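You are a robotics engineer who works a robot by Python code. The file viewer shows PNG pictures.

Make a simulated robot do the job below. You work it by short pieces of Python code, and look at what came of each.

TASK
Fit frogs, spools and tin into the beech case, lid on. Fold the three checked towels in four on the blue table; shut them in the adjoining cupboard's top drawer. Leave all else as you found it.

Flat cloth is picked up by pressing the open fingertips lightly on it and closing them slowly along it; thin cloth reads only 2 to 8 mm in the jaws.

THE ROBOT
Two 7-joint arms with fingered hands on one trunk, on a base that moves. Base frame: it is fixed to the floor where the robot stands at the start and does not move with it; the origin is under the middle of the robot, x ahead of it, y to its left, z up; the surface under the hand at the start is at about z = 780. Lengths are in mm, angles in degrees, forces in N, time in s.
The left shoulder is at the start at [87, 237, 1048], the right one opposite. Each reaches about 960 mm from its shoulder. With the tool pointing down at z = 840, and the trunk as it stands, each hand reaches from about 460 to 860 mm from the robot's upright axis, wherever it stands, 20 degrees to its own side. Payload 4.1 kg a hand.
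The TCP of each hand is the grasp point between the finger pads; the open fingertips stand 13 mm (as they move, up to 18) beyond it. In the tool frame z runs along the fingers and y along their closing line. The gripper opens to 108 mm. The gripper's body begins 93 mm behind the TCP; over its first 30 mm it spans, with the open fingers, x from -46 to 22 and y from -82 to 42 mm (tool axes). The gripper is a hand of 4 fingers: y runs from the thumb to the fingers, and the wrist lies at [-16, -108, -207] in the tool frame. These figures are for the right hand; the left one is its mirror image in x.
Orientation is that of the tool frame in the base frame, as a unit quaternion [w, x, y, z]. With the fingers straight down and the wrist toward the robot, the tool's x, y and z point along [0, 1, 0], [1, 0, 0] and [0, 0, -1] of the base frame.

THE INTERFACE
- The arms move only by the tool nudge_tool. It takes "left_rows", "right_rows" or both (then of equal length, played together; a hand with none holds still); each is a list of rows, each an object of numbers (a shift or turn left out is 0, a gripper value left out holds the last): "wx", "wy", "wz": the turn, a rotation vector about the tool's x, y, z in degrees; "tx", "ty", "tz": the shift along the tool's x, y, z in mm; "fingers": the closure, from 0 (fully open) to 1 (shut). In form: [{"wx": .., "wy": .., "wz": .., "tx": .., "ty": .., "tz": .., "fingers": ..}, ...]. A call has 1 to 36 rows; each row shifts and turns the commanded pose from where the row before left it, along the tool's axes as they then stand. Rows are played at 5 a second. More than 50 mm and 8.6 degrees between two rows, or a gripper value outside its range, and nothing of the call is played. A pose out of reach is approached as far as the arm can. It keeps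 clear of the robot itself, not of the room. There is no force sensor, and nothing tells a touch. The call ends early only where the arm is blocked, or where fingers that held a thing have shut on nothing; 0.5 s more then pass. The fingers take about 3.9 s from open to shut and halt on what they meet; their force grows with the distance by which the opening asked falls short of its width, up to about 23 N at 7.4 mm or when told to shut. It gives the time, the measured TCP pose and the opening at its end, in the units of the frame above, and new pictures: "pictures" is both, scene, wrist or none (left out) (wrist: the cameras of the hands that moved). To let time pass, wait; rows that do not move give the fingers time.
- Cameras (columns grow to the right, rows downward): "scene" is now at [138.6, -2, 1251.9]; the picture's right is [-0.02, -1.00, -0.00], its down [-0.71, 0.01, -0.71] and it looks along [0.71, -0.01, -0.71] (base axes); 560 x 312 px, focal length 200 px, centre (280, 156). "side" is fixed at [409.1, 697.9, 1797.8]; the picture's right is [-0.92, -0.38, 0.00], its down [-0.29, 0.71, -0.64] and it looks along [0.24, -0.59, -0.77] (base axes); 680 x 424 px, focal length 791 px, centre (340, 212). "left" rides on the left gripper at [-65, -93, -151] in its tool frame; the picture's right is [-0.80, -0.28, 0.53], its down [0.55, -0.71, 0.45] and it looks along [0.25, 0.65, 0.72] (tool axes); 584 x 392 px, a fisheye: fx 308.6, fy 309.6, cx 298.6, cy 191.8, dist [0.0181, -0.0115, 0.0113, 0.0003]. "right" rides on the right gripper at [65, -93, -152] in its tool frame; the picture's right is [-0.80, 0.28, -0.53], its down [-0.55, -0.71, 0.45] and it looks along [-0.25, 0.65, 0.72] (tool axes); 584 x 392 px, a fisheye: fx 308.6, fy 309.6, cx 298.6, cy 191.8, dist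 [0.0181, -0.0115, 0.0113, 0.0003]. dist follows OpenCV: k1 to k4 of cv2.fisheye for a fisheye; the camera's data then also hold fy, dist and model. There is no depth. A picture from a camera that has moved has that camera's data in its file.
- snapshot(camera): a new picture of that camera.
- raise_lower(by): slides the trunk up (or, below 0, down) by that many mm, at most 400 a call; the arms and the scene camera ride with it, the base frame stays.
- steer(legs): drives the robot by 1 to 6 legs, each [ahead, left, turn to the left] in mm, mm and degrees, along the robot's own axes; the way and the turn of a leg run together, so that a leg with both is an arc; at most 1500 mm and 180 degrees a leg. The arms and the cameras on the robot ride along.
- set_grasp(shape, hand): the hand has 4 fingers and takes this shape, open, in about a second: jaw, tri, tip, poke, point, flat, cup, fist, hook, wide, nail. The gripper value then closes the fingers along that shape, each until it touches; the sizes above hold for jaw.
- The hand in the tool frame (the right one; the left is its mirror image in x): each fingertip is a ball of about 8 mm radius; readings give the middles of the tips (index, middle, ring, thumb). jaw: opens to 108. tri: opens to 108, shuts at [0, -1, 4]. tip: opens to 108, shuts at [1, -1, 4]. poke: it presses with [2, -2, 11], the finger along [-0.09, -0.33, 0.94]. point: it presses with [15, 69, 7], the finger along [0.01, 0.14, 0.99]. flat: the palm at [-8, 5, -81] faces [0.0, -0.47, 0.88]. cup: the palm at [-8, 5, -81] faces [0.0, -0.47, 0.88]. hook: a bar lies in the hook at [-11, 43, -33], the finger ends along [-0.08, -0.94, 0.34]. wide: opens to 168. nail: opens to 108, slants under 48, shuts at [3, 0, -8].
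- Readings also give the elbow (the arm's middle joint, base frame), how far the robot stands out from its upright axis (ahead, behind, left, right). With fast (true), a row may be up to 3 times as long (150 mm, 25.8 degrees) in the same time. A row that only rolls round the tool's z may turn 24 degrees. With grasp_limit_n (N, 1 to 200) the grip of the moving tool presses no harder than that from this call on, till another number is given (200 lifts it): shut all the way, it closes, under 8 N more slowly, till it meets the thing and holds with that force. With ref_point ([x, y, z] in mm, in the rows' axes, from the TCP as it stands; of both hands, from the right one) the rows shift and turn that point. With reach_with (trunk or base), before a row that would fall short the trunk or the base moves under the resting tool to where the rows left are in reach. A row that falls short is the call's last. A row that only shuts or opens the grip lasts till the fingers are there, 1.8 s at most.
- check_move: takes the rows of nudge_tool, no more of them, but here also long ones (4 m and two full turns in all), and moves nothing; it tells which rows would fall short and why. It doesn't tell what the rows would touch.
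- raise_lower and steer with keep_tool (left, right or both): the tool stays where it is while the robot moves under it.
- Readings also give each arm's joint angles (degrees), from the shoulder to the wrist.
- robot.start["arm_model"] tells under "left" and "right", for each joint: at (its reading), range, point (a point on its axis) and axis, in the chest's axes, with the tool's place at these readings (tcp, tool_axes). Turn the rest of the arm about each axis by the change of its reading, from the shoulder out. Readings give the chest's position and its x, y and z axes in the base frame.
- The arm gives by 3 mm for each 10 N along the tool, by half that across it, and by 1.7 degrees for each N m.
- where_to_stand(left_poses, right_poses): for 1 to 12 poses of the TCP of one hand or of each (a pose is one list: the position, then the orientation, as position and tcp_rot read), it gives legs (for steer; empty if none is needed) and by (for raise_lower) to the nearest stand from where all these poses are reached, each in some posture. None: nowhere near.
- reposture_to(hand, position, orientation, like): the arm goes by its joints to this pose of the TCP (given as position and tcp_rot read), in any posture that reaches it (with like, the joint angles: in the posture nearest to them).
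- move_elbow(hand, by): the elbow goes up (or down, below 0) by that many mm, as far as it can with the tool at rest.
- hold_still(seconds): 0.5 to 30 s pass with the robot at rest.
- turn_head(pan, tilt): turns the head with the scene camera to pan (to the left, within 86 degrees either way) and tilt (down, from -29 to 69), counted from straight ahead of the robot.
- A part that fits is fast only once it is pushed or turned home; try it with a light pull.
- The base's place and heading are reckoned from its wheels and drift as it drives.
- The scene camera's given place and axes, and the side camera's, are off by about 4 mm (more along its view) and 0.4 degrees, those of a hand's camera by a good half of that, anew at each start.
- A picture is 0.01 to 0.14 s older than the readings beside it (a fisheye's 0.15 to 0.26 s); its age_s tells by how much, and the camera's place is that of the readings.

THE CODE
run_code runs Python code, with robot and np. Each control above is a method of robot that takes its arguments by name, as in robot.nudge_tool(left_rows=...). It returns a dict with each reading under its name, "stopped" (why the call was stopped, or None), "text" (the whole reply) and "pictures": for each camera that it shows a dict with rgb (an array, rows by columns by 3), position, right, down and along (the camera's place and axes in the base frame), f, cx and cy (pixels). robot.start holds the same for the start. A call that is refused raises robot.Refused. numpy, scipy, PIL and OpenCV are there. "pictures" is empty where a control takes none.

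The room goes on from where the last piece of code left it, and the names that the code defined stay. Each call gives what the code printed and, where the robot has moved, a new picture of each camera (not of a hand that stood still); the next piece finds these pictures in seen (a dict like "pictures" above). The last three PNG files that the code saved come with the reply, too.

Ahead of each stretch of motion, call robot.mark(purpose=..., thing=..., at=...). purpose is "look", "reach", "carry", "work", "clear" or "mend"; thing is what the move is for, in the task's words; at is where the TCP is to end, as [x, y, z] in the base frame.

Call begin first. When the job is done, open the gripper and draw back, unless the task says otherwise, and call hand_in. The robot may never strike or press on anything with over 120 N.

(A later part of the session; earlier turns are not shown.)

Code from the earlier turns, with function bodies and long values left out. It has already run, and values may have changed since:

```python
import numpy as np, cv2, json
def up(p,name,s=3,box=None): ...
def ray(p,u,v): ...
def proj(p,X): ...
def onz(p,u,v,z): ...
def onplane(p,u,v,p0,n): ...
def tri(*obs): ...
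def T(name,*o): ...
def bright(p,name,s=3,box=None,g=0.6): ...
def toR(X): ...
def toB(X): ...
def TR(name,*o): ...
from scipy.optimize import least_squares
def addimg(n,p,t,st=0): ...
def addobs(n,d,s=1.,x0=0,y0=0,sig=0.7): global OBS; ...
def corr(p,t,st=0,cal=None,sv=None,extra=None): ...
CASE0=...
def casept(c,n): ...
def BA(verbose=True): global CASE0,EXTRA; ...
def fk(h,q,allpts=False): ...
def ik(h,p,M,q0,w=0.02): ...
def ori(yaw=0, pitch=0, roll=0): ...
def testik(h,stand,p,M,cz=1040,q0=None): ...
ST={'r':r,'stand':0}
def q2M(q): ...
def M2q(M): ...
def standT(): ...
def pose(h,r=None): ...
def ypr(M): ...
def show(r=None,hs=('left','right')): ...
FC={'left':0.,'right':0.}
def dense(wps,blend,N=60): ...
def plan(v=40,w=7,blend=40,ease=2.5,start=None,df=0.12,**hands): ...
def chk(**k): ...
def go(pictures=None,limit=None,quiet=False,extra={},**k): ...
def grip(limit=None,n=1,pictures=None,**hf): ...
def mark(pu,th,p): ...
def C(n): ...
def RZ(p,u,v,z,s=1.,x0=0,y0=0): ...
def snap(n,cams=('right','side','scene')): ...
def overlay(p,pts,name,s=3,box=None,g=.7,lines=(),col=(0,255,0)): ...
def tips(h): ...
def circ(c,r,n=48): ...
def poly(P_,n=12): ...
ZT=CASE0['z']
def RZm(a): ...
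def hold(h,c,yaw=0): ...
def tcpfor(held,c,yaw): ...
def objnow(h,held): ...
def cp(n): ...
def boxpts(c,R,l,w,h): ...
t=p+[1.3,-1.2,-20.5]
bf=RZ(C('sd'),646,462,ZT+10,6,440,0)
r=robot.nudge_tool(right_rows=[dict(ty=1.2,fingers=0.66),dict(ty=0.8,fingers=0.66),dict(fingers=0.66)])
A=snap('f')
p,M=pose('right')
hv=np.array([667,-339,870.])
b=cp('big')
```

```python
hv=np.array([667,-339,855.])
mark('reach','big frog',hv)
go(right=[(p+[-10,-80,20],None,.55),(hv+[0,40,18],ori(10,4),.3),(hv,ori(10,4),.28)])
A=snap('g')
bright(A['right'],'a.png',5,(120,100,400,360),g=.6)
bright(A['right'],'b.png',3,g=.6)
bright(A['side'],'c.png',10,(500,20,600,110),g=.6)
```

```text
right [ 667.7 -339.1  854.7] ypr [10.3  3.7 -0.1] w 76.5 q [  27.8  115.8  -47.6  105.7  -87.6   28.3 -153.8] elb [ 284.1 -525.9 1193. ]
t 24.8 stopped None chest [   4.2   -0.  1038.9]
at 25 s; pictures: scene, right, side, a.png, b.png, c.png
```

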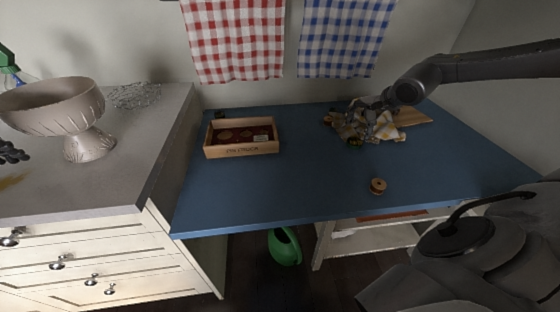

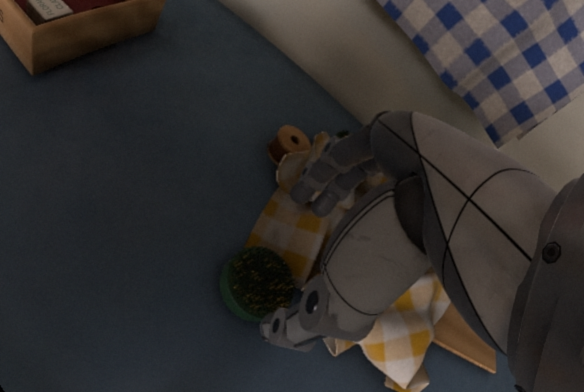

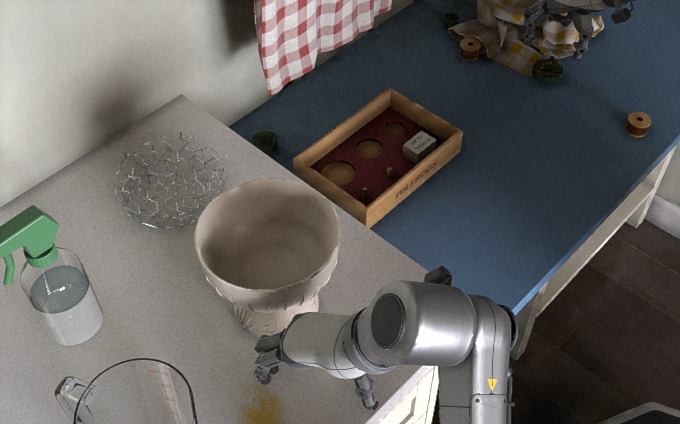

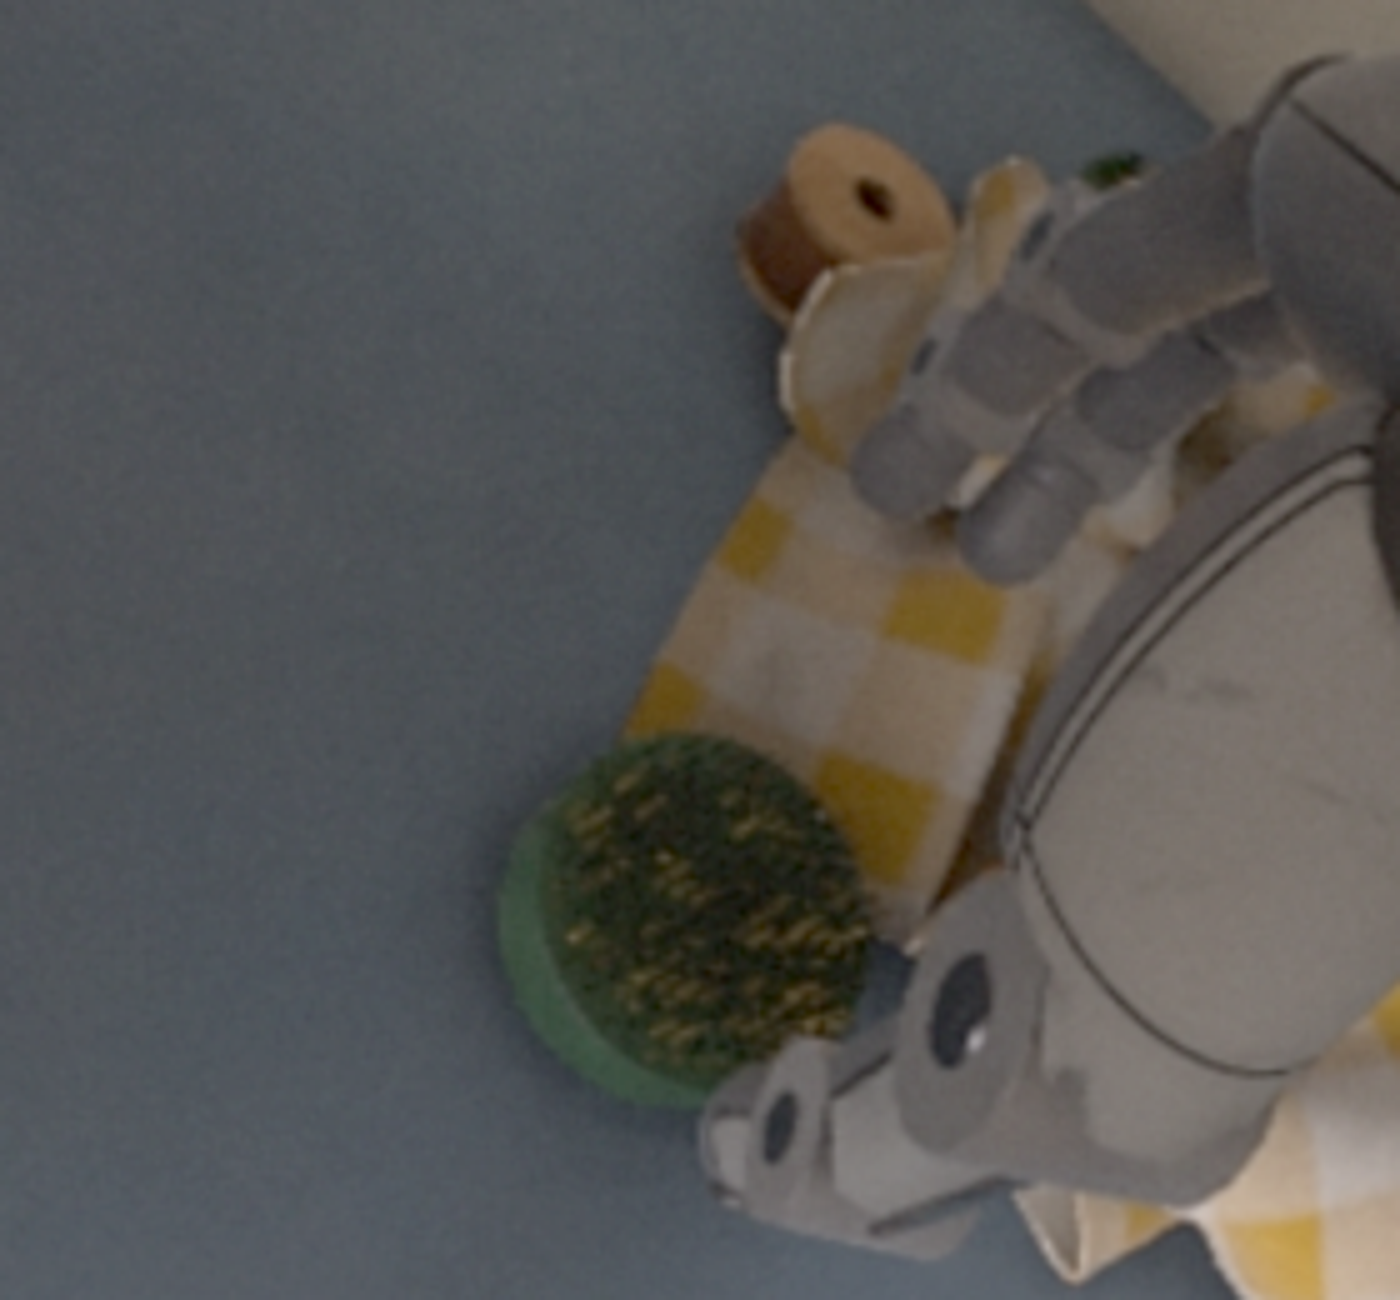

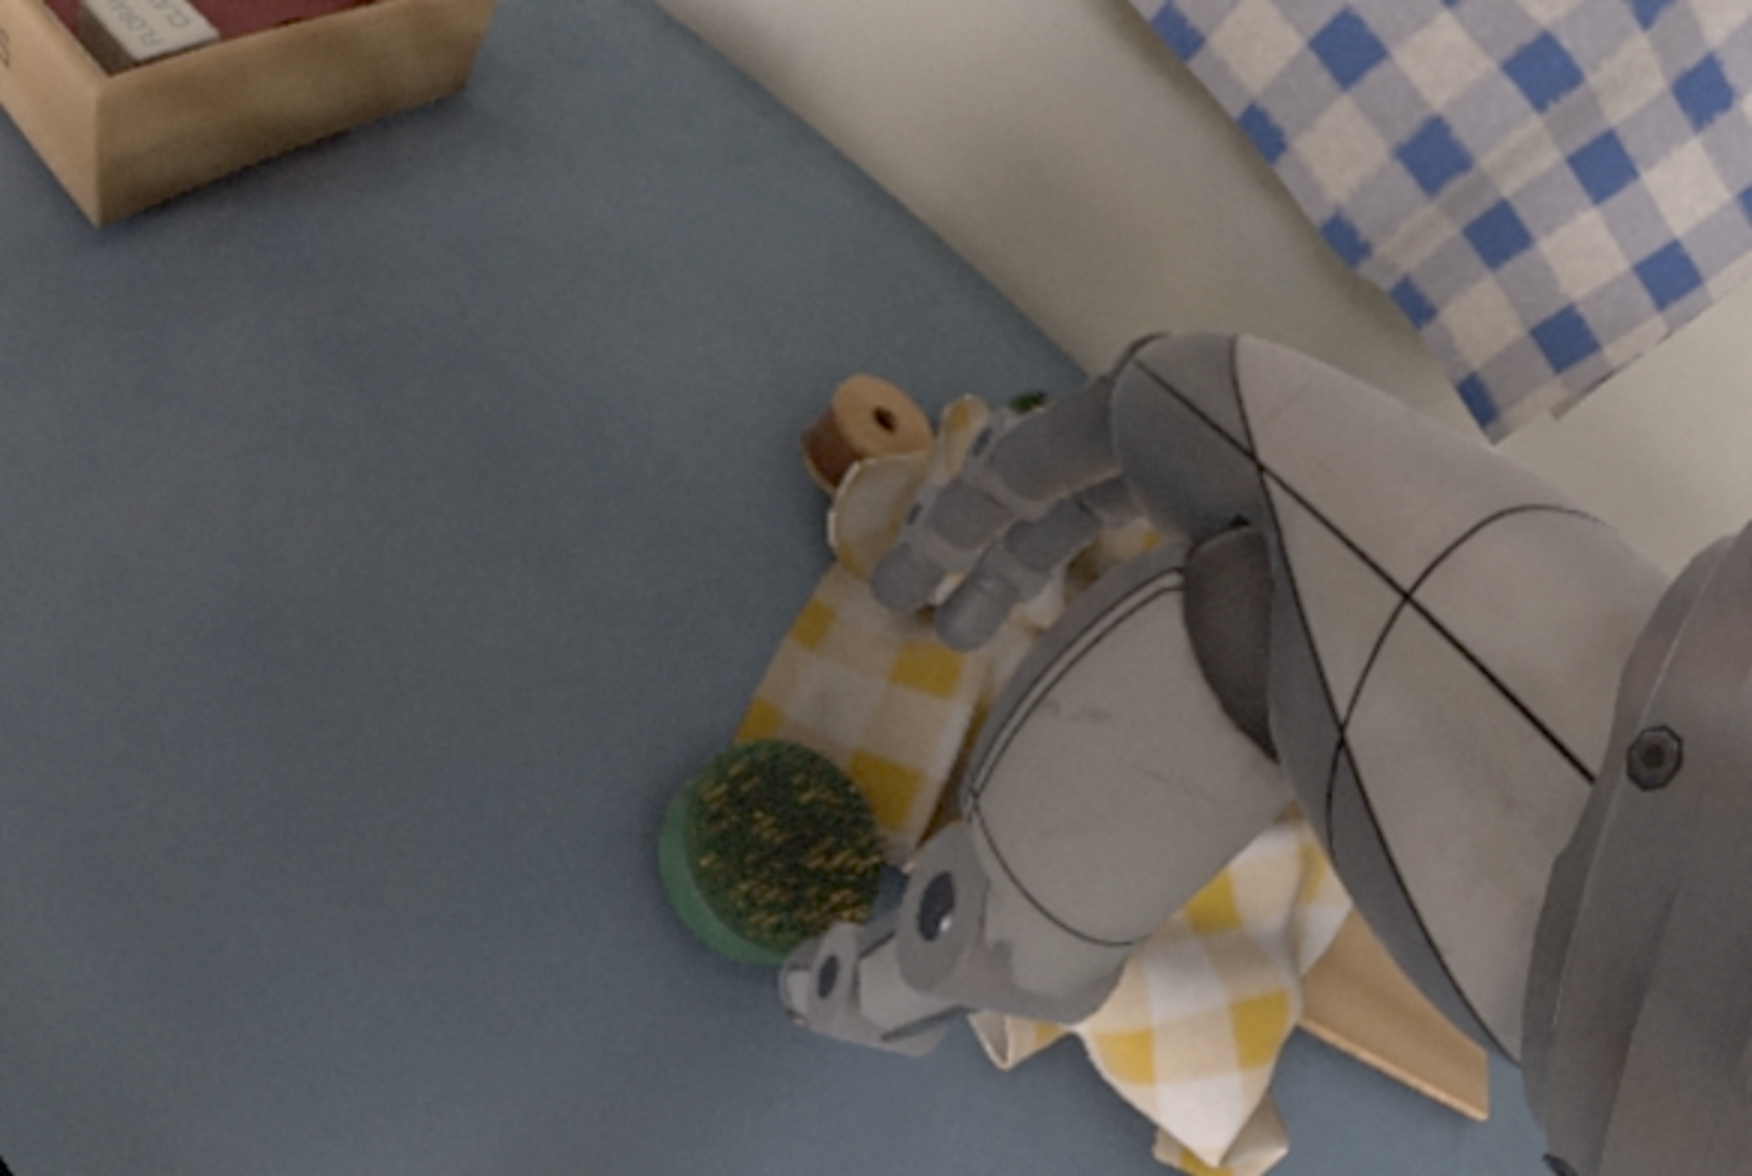

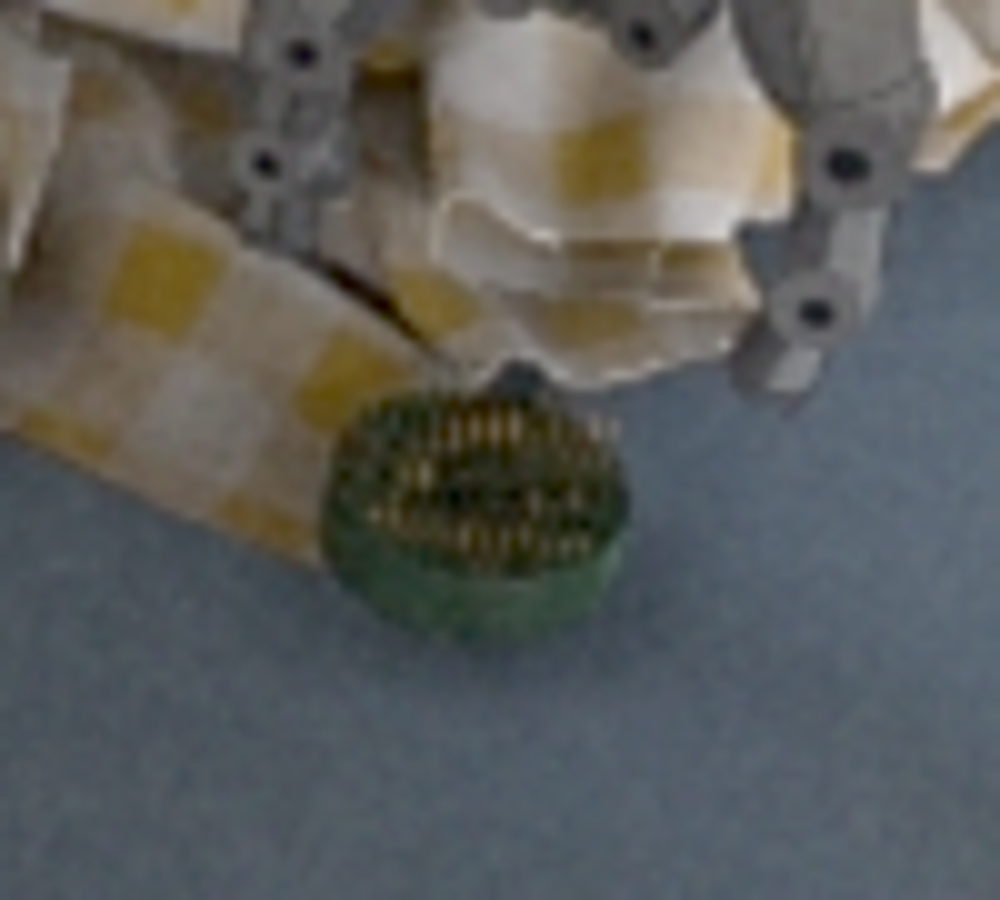

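```python
addobs('gri',dict(FRb=(101,227),FRt=(99,92),BRb=(466,91),spool2=(884,419)),3,sig=.6)
BA(False)
def fitcyl(items,c0,r0,h0,z0=None,fixr=False,fixh=False):
    # items: (cam, level 0/1, [(u,v)..], s,x0,y0)
    z0=CASE0['z'] if z0 is None else z0
    def f(x):
        o=[]
        for q,l,uv,s,a,b in items:
            for u,v in uv:
                X=RZ(q,u,v,z0+l*x[3],s,a,b); w=1/(np.linalg.norm(toB(X)-q['position'])/q['f'])
                o.append((np.linalg.norm(X[:2]-x[:2])-x[2])*w)
        return np.r_[o,(x[2]-r0)*(50 if fixr else .1),(x[3]-h0)*(50 if fixh else .1)]
    s=least_squares(f,np.r_[c0[:2],r0,h0]); print('cyl',s.x,'res',s.fun[:-2]); return s.x
x=fitcyl([(C('gri'),0,[(500,900),(510,990),(560,1060),(640,1103),(700,1108)],5,120,100),(C('gri'),1,[(540,870),(548,950),(600,1030),(660,1068),(690,735),(780,775),(850,860),(620,750)],5,120,100),
 (C('sd'),0,[(480,645),(380,618),(570,622)],10,500,20),(C('sd'),1,[(480,582),(380,555),(580,560),(325,495),(630,495)],10,500,20)],[667,-339],28,18)
print(CASE0['z'])
# recess radii
fitcyl([(C('dri'),0,[(387,280),(440,360),(500,382),(570,365),(608,295),(570,222),(490,198),(420,220)],3,0,0)],cp('big'),29,0,z0=cp('big')[2])
fitcyl([(C('dri'),0,[(663,445),(690,512),(760,542),(815,517),(833,470),(800,402),(735,374),(685,392)],3,0,0)],cp('mid'),22,0,z0=cp('big')[2])
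fitcyl([(C('ari'),0,[(8,275),(35,235),(75,225),(108,240),(113,270),(90,297),(50,307)],3,0,0)],cp('small'),17,0,z0=cp('big')[2])
print(cp('big'),cp('mid'),cp('small'))
overlay(C('gri'),[],'a.png',6,(200,220,330,340),g=.6,lines=[circ([x[0],x[1],CASE0['z']],x[2]),circ([x[0],x[1],CASE0['z']+x[3]],x[2])])
```

```text
cyl [ 670.5 -345.4   28.    16.4] res [-0.   0.9  0.6  0.3  0.6 -0.2  0.2 -0.3 -1.1  0.3 -0.6  0.1 -0.4 -0.7 -0.5 -0.9 -0.1  0.9 -1.   1.3  0.1]
782.5881165322002
cyl [784.1 126.9  29.7   0. ] res [ 0.6 -1.4  0.4  0.8 -0.4  0.  -0.4  0.4]
cyl [783.4  46.3  24.    0. ] res [-0.6  0.5  0.3 -0.5  0.   0.1  0.4 -0.1]
cyl [782.8 -23.3  18.4   0. ] res [ 0.1  0.2 -0.1 -0.3  0.2  0.4 -0.5]
[782.  126.3 794.1] [782.5  46.3 794.1] [782.4 -23.3 794.1]
at 25 s; pictures: a.png
```

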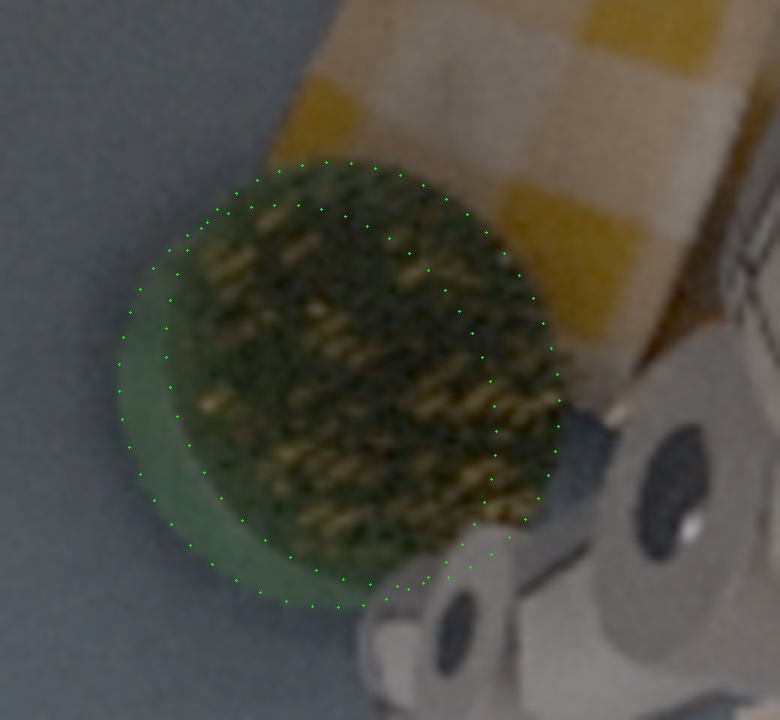

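```python
ZT=CASE0['z']
M=ori(10,3); g=np.array([670.5,-345.4,ZT+13.2])-M[:,2]*3.5+M[:,1]*1.0
mark('reach','big frog',g)
go(right=[(g+[0,0,28],M,.33),(g,)],v=[20,12],blend=12)
print(tips('right'))
grip(right=1,limit=14); print(tips('right'))
A=snap('h')
bright(A['right'],'a.png',6,(190,140,400,350),g=.6)
bright(A['side'],'c.png',10,(500,10,610,110),g=.6)
```

```text
right [ 671.9 -345.2  800. ] ypr [9.8 3.  0.2] w 71.4 q [  25.2  110.6  -48.8  103.6  -95.3   26.2 -149.2] elb [ 303.  -530.7 1162. ]
t 26.5 stopped None chest [   4.3   -0.  1038.9]
[[ 714.2 -328.5  797.9]
 [ 716.9 -347.   797.7]
 [ 666.9 -373.5  858.1]
 [ 629.2 -357.9  795.1]]
right w 50.2 [[9.3, 31.2, 3.4], [-9.9, 32.9, 4.3], [-26.7, -6.7, -64.9], [-3.2, -35.5, 2.9]] [ 671.5 -344.7  799.3] None
[[ 700.7 -330.1  797.6]
 [ 705.7 -348.8  796.7]
 [ 666.1 -372.9  863.7]
 [ 637.2 -353.8  794.5]]
at 28 s; pictures: scene, right, side, a.png, c.png
```

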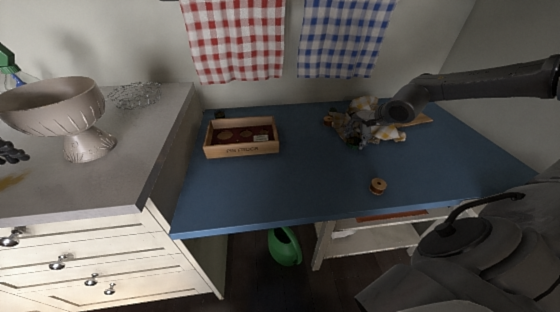

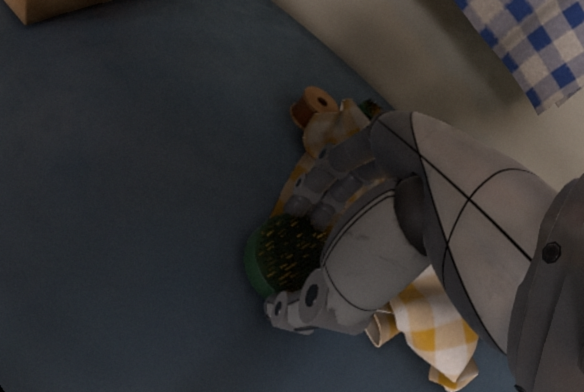

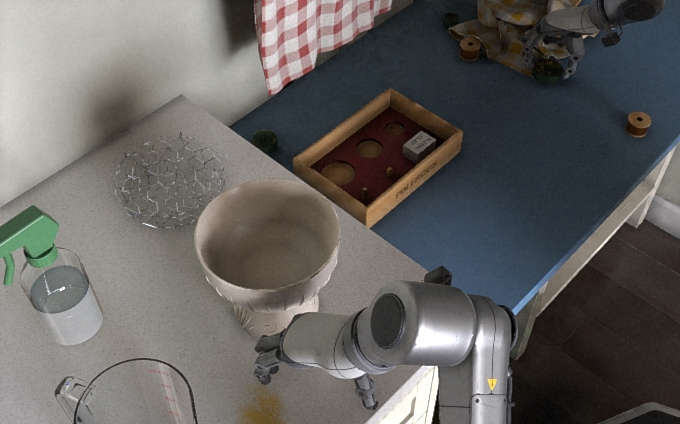

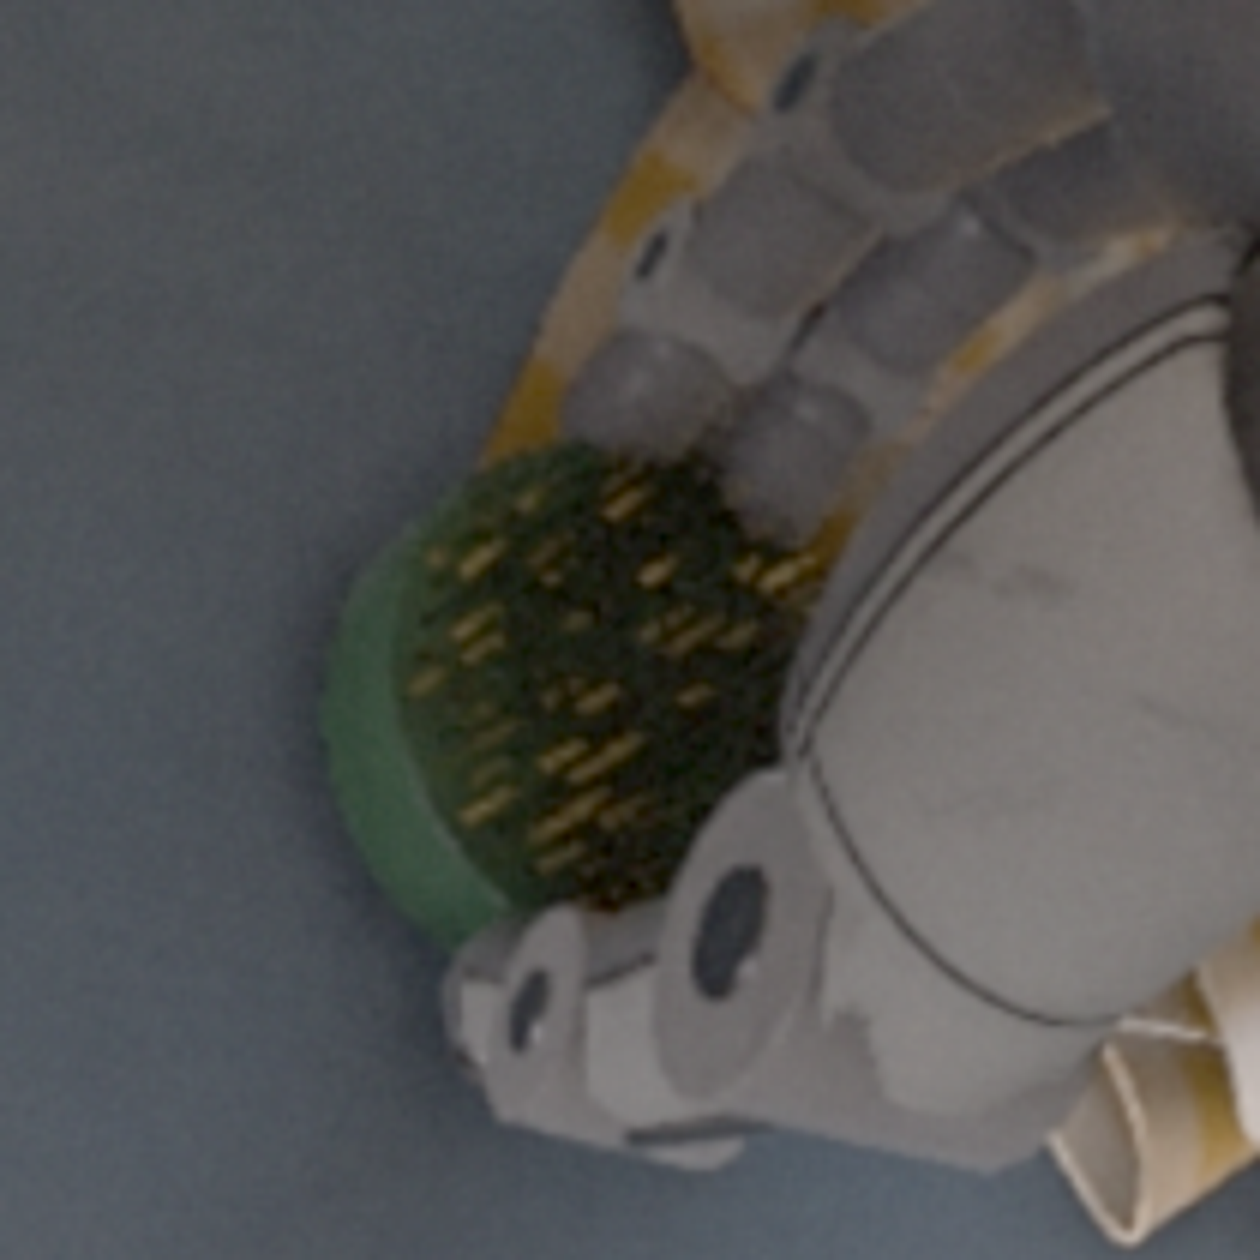

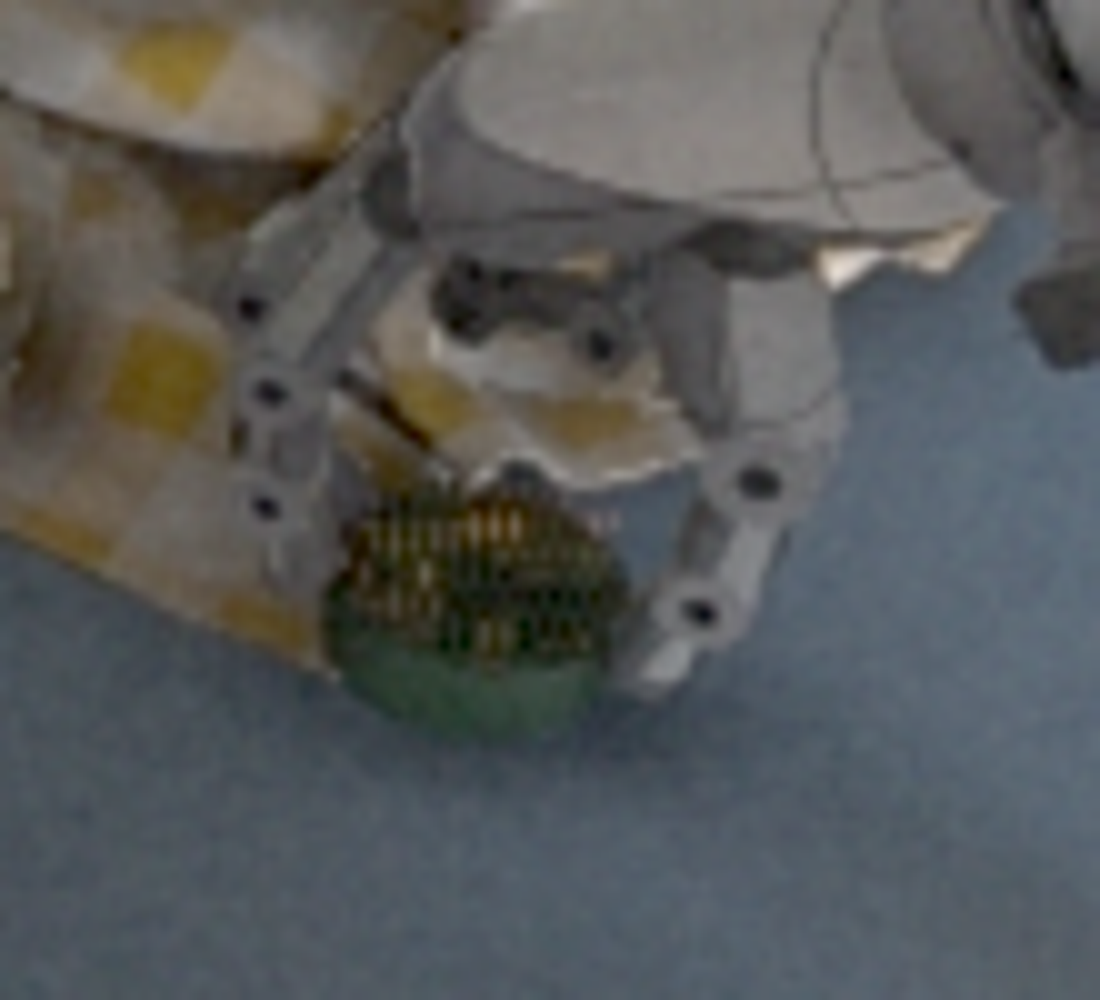

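```python
x=fitcyl([(C('hri'),0,[(322,720),(340,810),(390,895),(445,950),(335,630)],6,190,140),(C('hri'),1,[(392,660),(405,760),(450,840),(510,905),(410,560),(480,470),(560,442)],6,190,140)],[670,-345],28,16.4,fixr=True)
HF=hold('right',(x[0],x[1],ZT)); print(HF[0])
BIG=np.array([784.1,126.9,794.1])
p0,M0=pose('right')
p1,M1=tcpfor(HF,BIG+[0,0,14],36); print(p1,ypr(M1))
mark('carry','big frog',p1-[0,0,16])
go(right=[(p0+[0,8,55],)],v=20)
A=snap('i')
c,R=objnow('right',HF)
overlay(C('iri'),[],'a.png',6,(190,140,400,350),g=.6,lines=[circ(c,28),circ(c+[0,0,16.4],28)])
```

```text
cyl [ 671.2 -346.6   28.    16. ] res [-0.3 -0.1 -0.2  0.2 -0.3 -0.6  0.8  0.5  0.6 -0.8  0.3  1.4]
[-1.9 -1.5 16.7]
[783.2 128.6 824.8] [45.8  3.   0.2]
right [ 671.1 -337.   854.1] ypr [9.8 3.  0.2] w 47.7 q [  27.5  114.8  -46.4  104.9  -87.5   30.  -153.8] elb [ 287.7 -526.8 1188. ]
t 30.1 stopped None chest [   4.7   -0.2 1038.9]
at 30 s; pictures: scene, right, side, a.png
```

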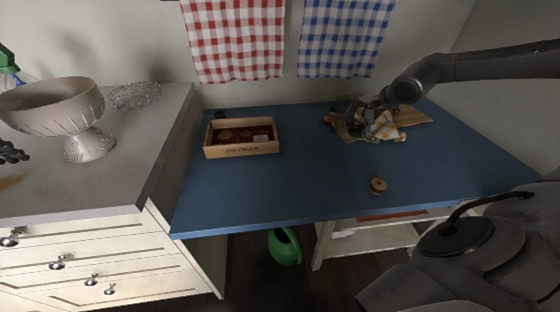

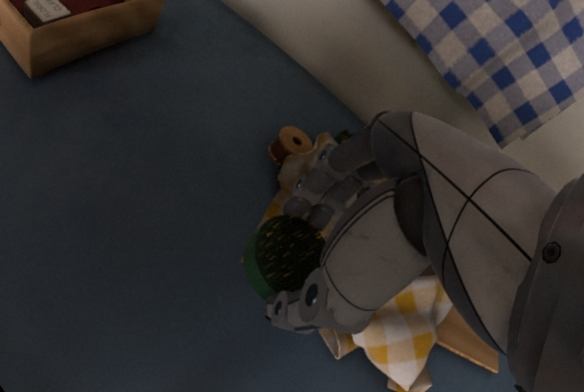

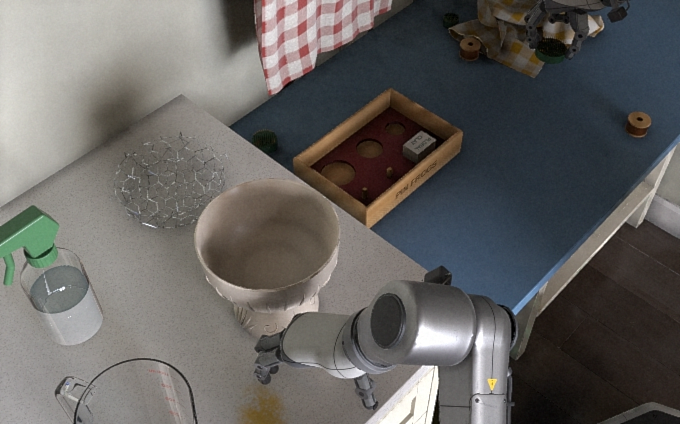

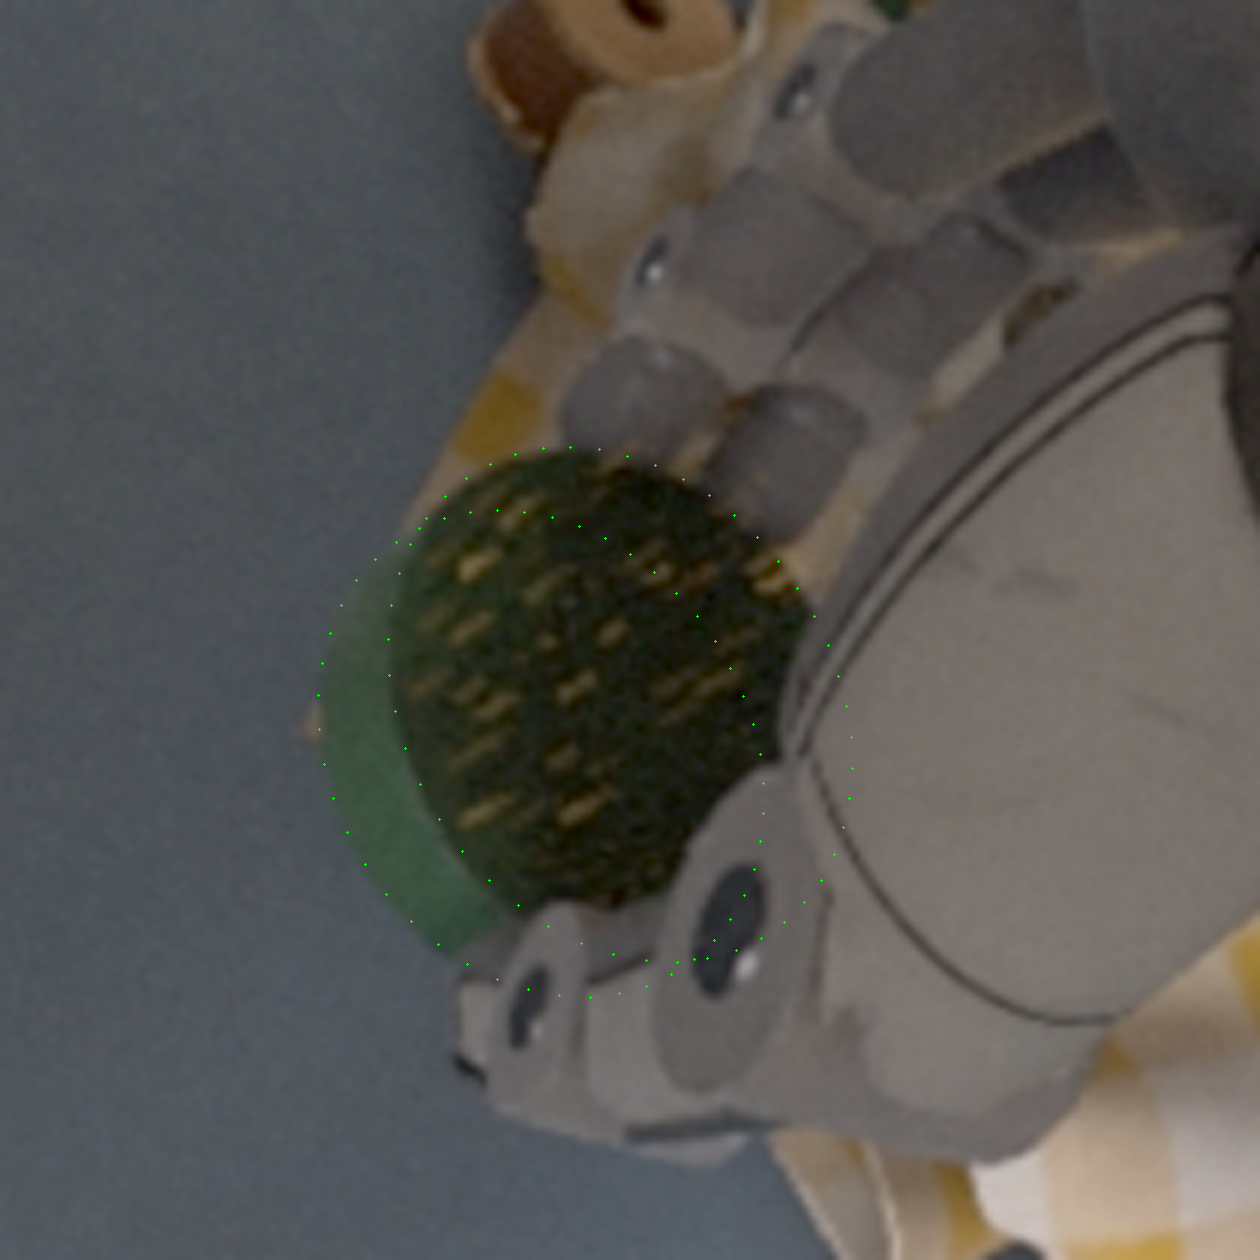

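```python
p0,M0=pose('right')
go(right=[((700,-180,878),ori(20,3)),(np.r_[p1[:2],876],M1),(p1,)],v=[40,40,15],blend=[60,22])
A=snap('j')
c,R=objnow('right',HF);print(c)
overlay(C('jri'),[cp('peg1'),cp('peg2'),cp('BLt'),cp('BLi'),cp('FLt')],'a.png',5,(130,100,410,380),g=.6,lines=[circ(c,28),circ(BIG,29.7)])
bright(A['side'],'c.png',9,(270,90,420,230),g=.6)
```

```text
right [783.9 128.9 826.2] ypr [46.   3.2  0. ] w 48.0 q [  66.7   45.9  -48.4   70.8 -111.3   60.  -171.5] elb [ 539.3 -253.9  987. ]
t 34.2 stopped None chest [   5.4    1.8 1038.9]
[784.9 127.3 809.5]
at 34 s; pictures: scene, right, side, a.png, c.png
```

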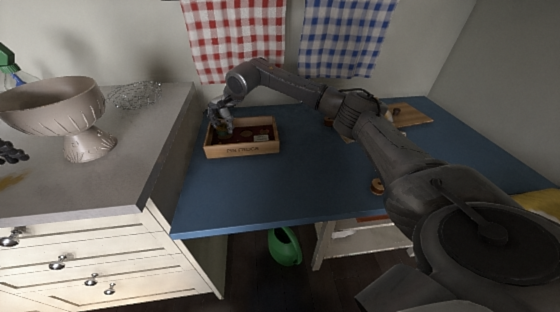

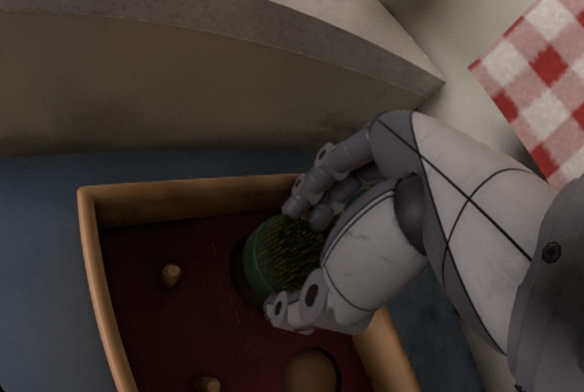

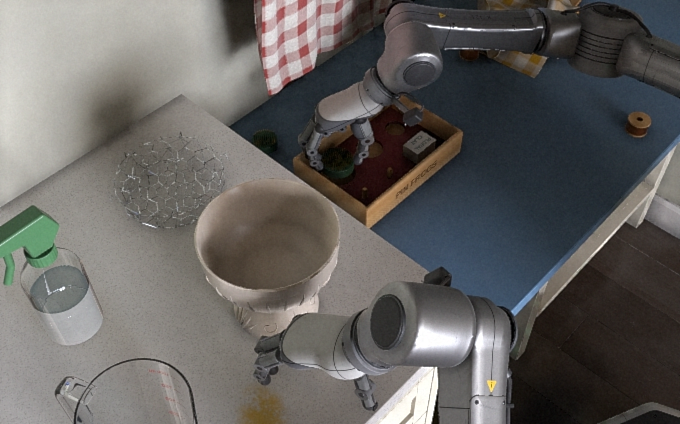

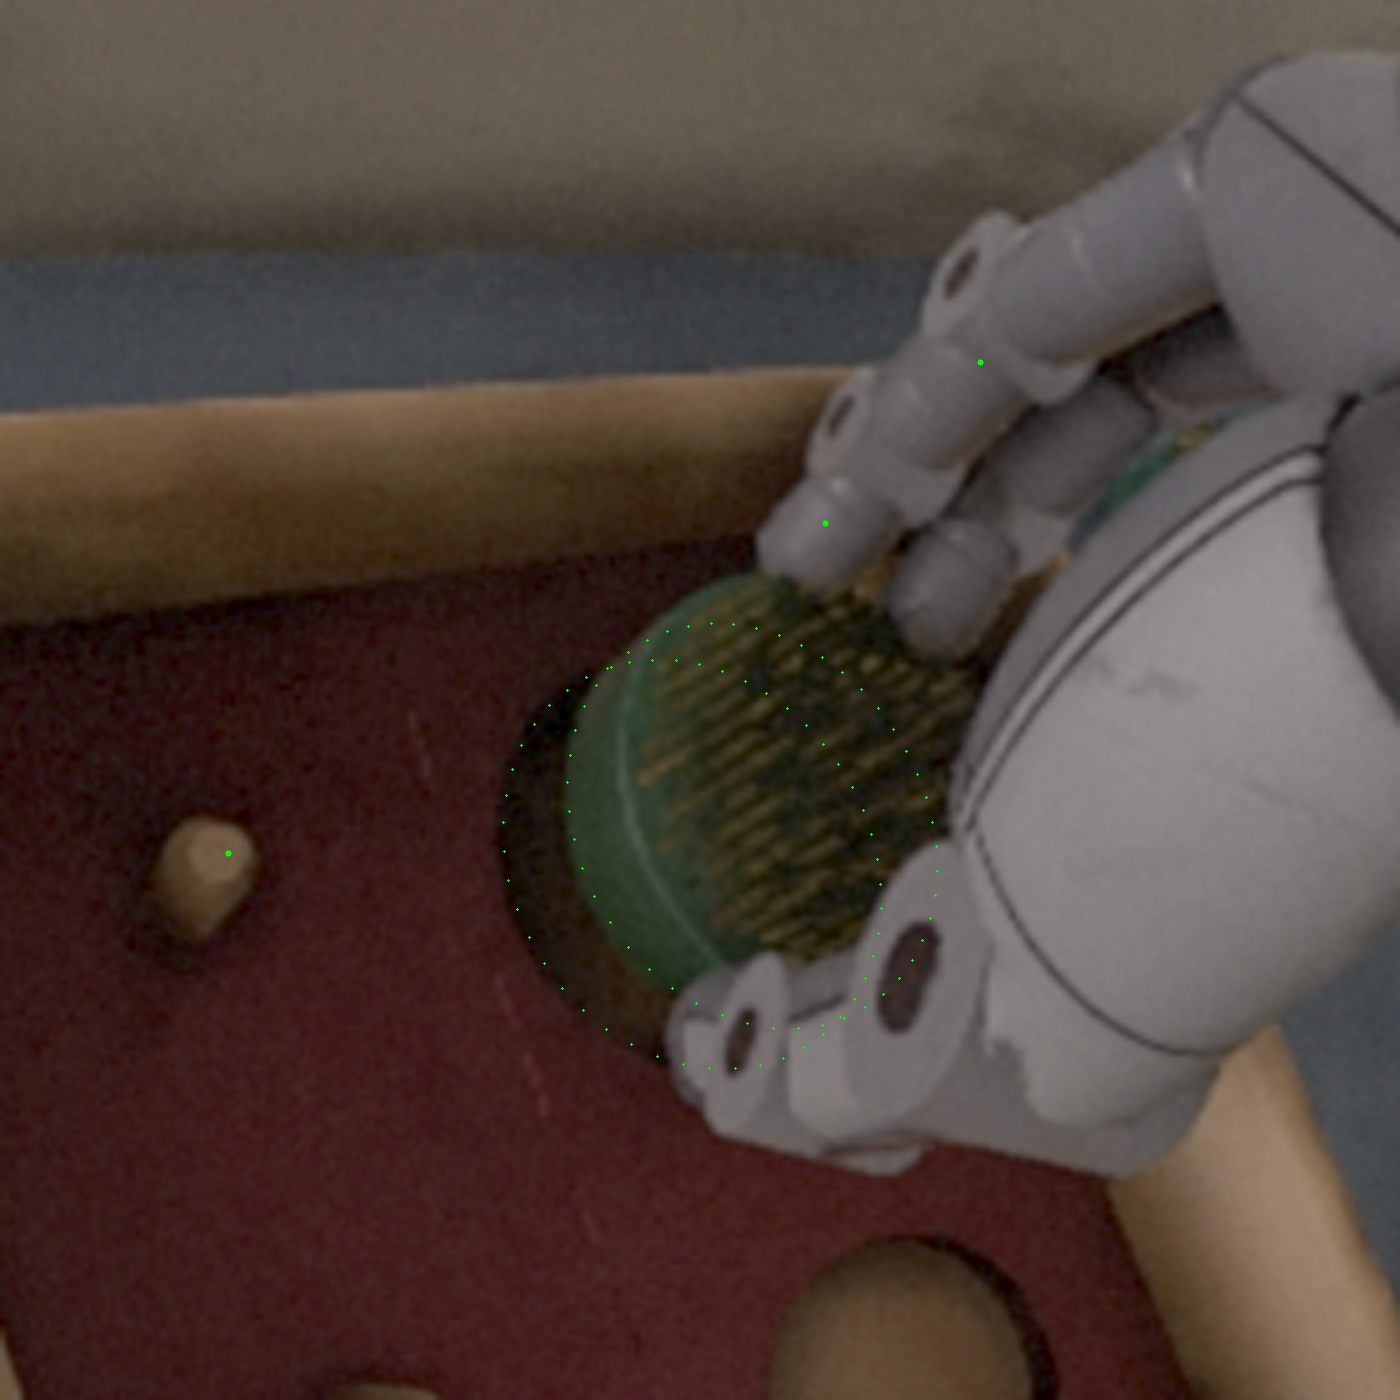

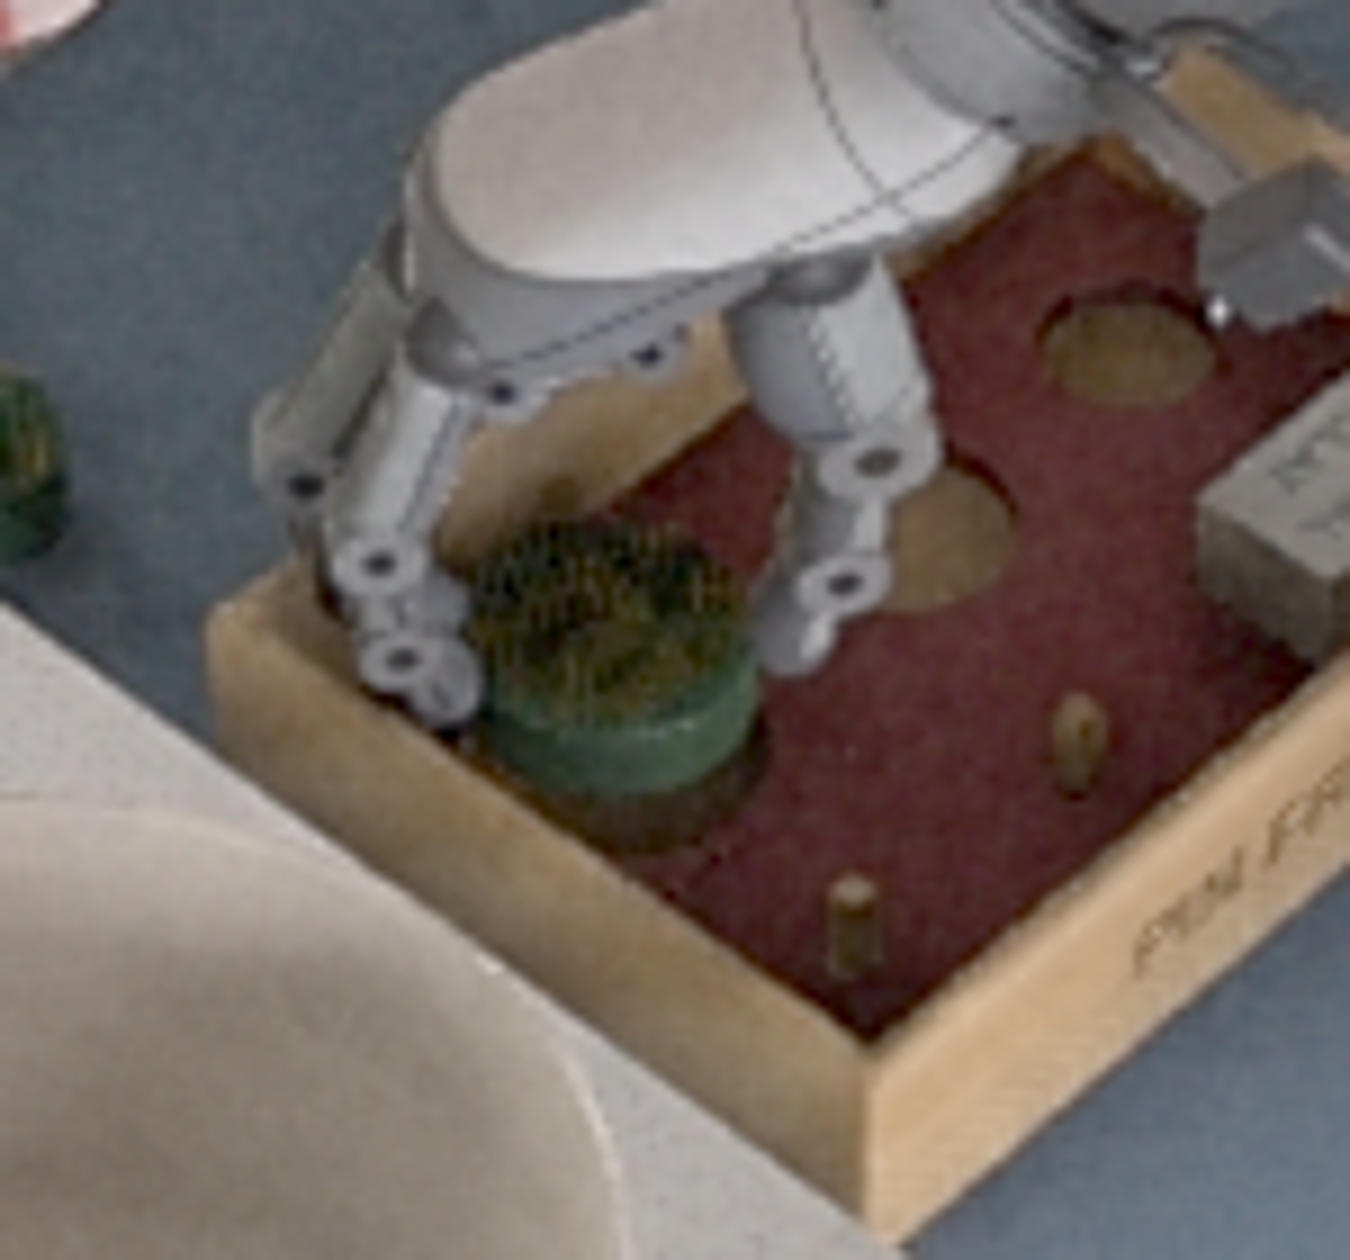

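```python
q=C('jri')
for n,(a_,b) in dict(iDIP=((842,415),(402,660)),iPIP=((962,268),(379,563)),peg1=((222,850),(852,890))).items():
    X,e=tri((q,a_[0]/5+130,a_[1]/5+100),(C('sd'),b[0]/9+270,b[1]/9+90)); print(n,toR(X),e)
print(tips('right'),cp('BLi'),cp('peg1'))
fitcyl([(q,0,[(497,830),(510,760),(545,700),(505,900),(545,975),(600,1028),(650,1058)],5,130,100)],BIG,29.7,0,z0=794.1,fixr=True)
fitcyl([(q,0,[(565,790),(575,720),(580,880),(620,945),(665,990)],5,130,100),(q,1,[(620,760),(630,690),(640,860),(680,920),(720,958),(690,595),(750,573)],5,130,100)],BIG,28,16.2,z0=809.5,fixr=True,fixh=True)
fitcyl([(C('sd'),0,[(660,850),(720,828),(760,780),(770,735)],9,270,90)],BIG,29.7,0,z0=794.1,fixr=True)
fitcyl([(C('sd'),0,[(620,795),(700,778),(750,735),(540,783)],9,270,90)],BIG,28,0,z0=809.5,fixr=True)
```

```text
iDIP [796.9 169.  840.7] [0.3, 0.3]
iPIP [797.7 172.8 868.3] [0.4, 0.4]
peg1 [712.8 137.5 815.4] [0.1, 0.1]
[[797.7 157.8 824.6]
 [812.3 145.9 822.7]
 [796.8 103.8 896.6]
 [761.7 101.3 821.3]] [829.4 173.7 794.1] [713.3 136.9 815.2]
cyl [783.1 127.2  29.7   0. ] res [-0.3 -0.3  0.4  0.4 -0.  -0.3  0.3]
cyl [783.7 126.8  28.   16.2] res [-0.9 -0.1 -0.4 -0.9 -0.7 -0.1 -0.9  1.5  1.2  0.8  0.5  0.9]
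cyl [784.3 125.6  29.7   0. ] res [-0.2  0.3 -0.1 -0. ]
cyl [783.6 125.8  28.    0. ] res [-0.3  0.1  0.1  0.2]
at 34 s; pictures: none, as the robot has not moved
```

```python
p,M=pose('right')
t=p+[-0.6,-0.2,-18.3]
go(right=[(p+[-0.6,-0.2,-6],RZm(-1.2)@M),(t,)],v=[6,5],blend=3,ease=1.5)
print(tips('right'))
A=snap('k')
c,R=objnow('right',HF);print(c)
overlay(C('kri'),[cp('peg1'),cp('peg2'),cp('BLt'),cp('BLi'),cp('FLt')],'a.png',5,(130,100,410,380),g=.6,lines=[circ(BIG,29.7)])
bright(A['side'],'c.png',9,(270,90,420,230),g=.6)
```

```text
right [783.8 128.7 808.3] ypr [44.6  3.6 -0. ] w 48.0 q [  65.5   45.6  -49.1   71.2 -113.2   58.4 -169.3] elb [ 537.8 -255.6  979. ]
t 35.7 stopped None chest [   5.2    1.7 1039. ]
[[798.3 157.2 806.9]
 [812.6 145.  805. ]
 [795.8 103.  878.7]
 [760.9 101.7 803.2]]
[784.8 127.  791.6]
at 36 s; pictures: scene, right, side, a.png, c.png
```

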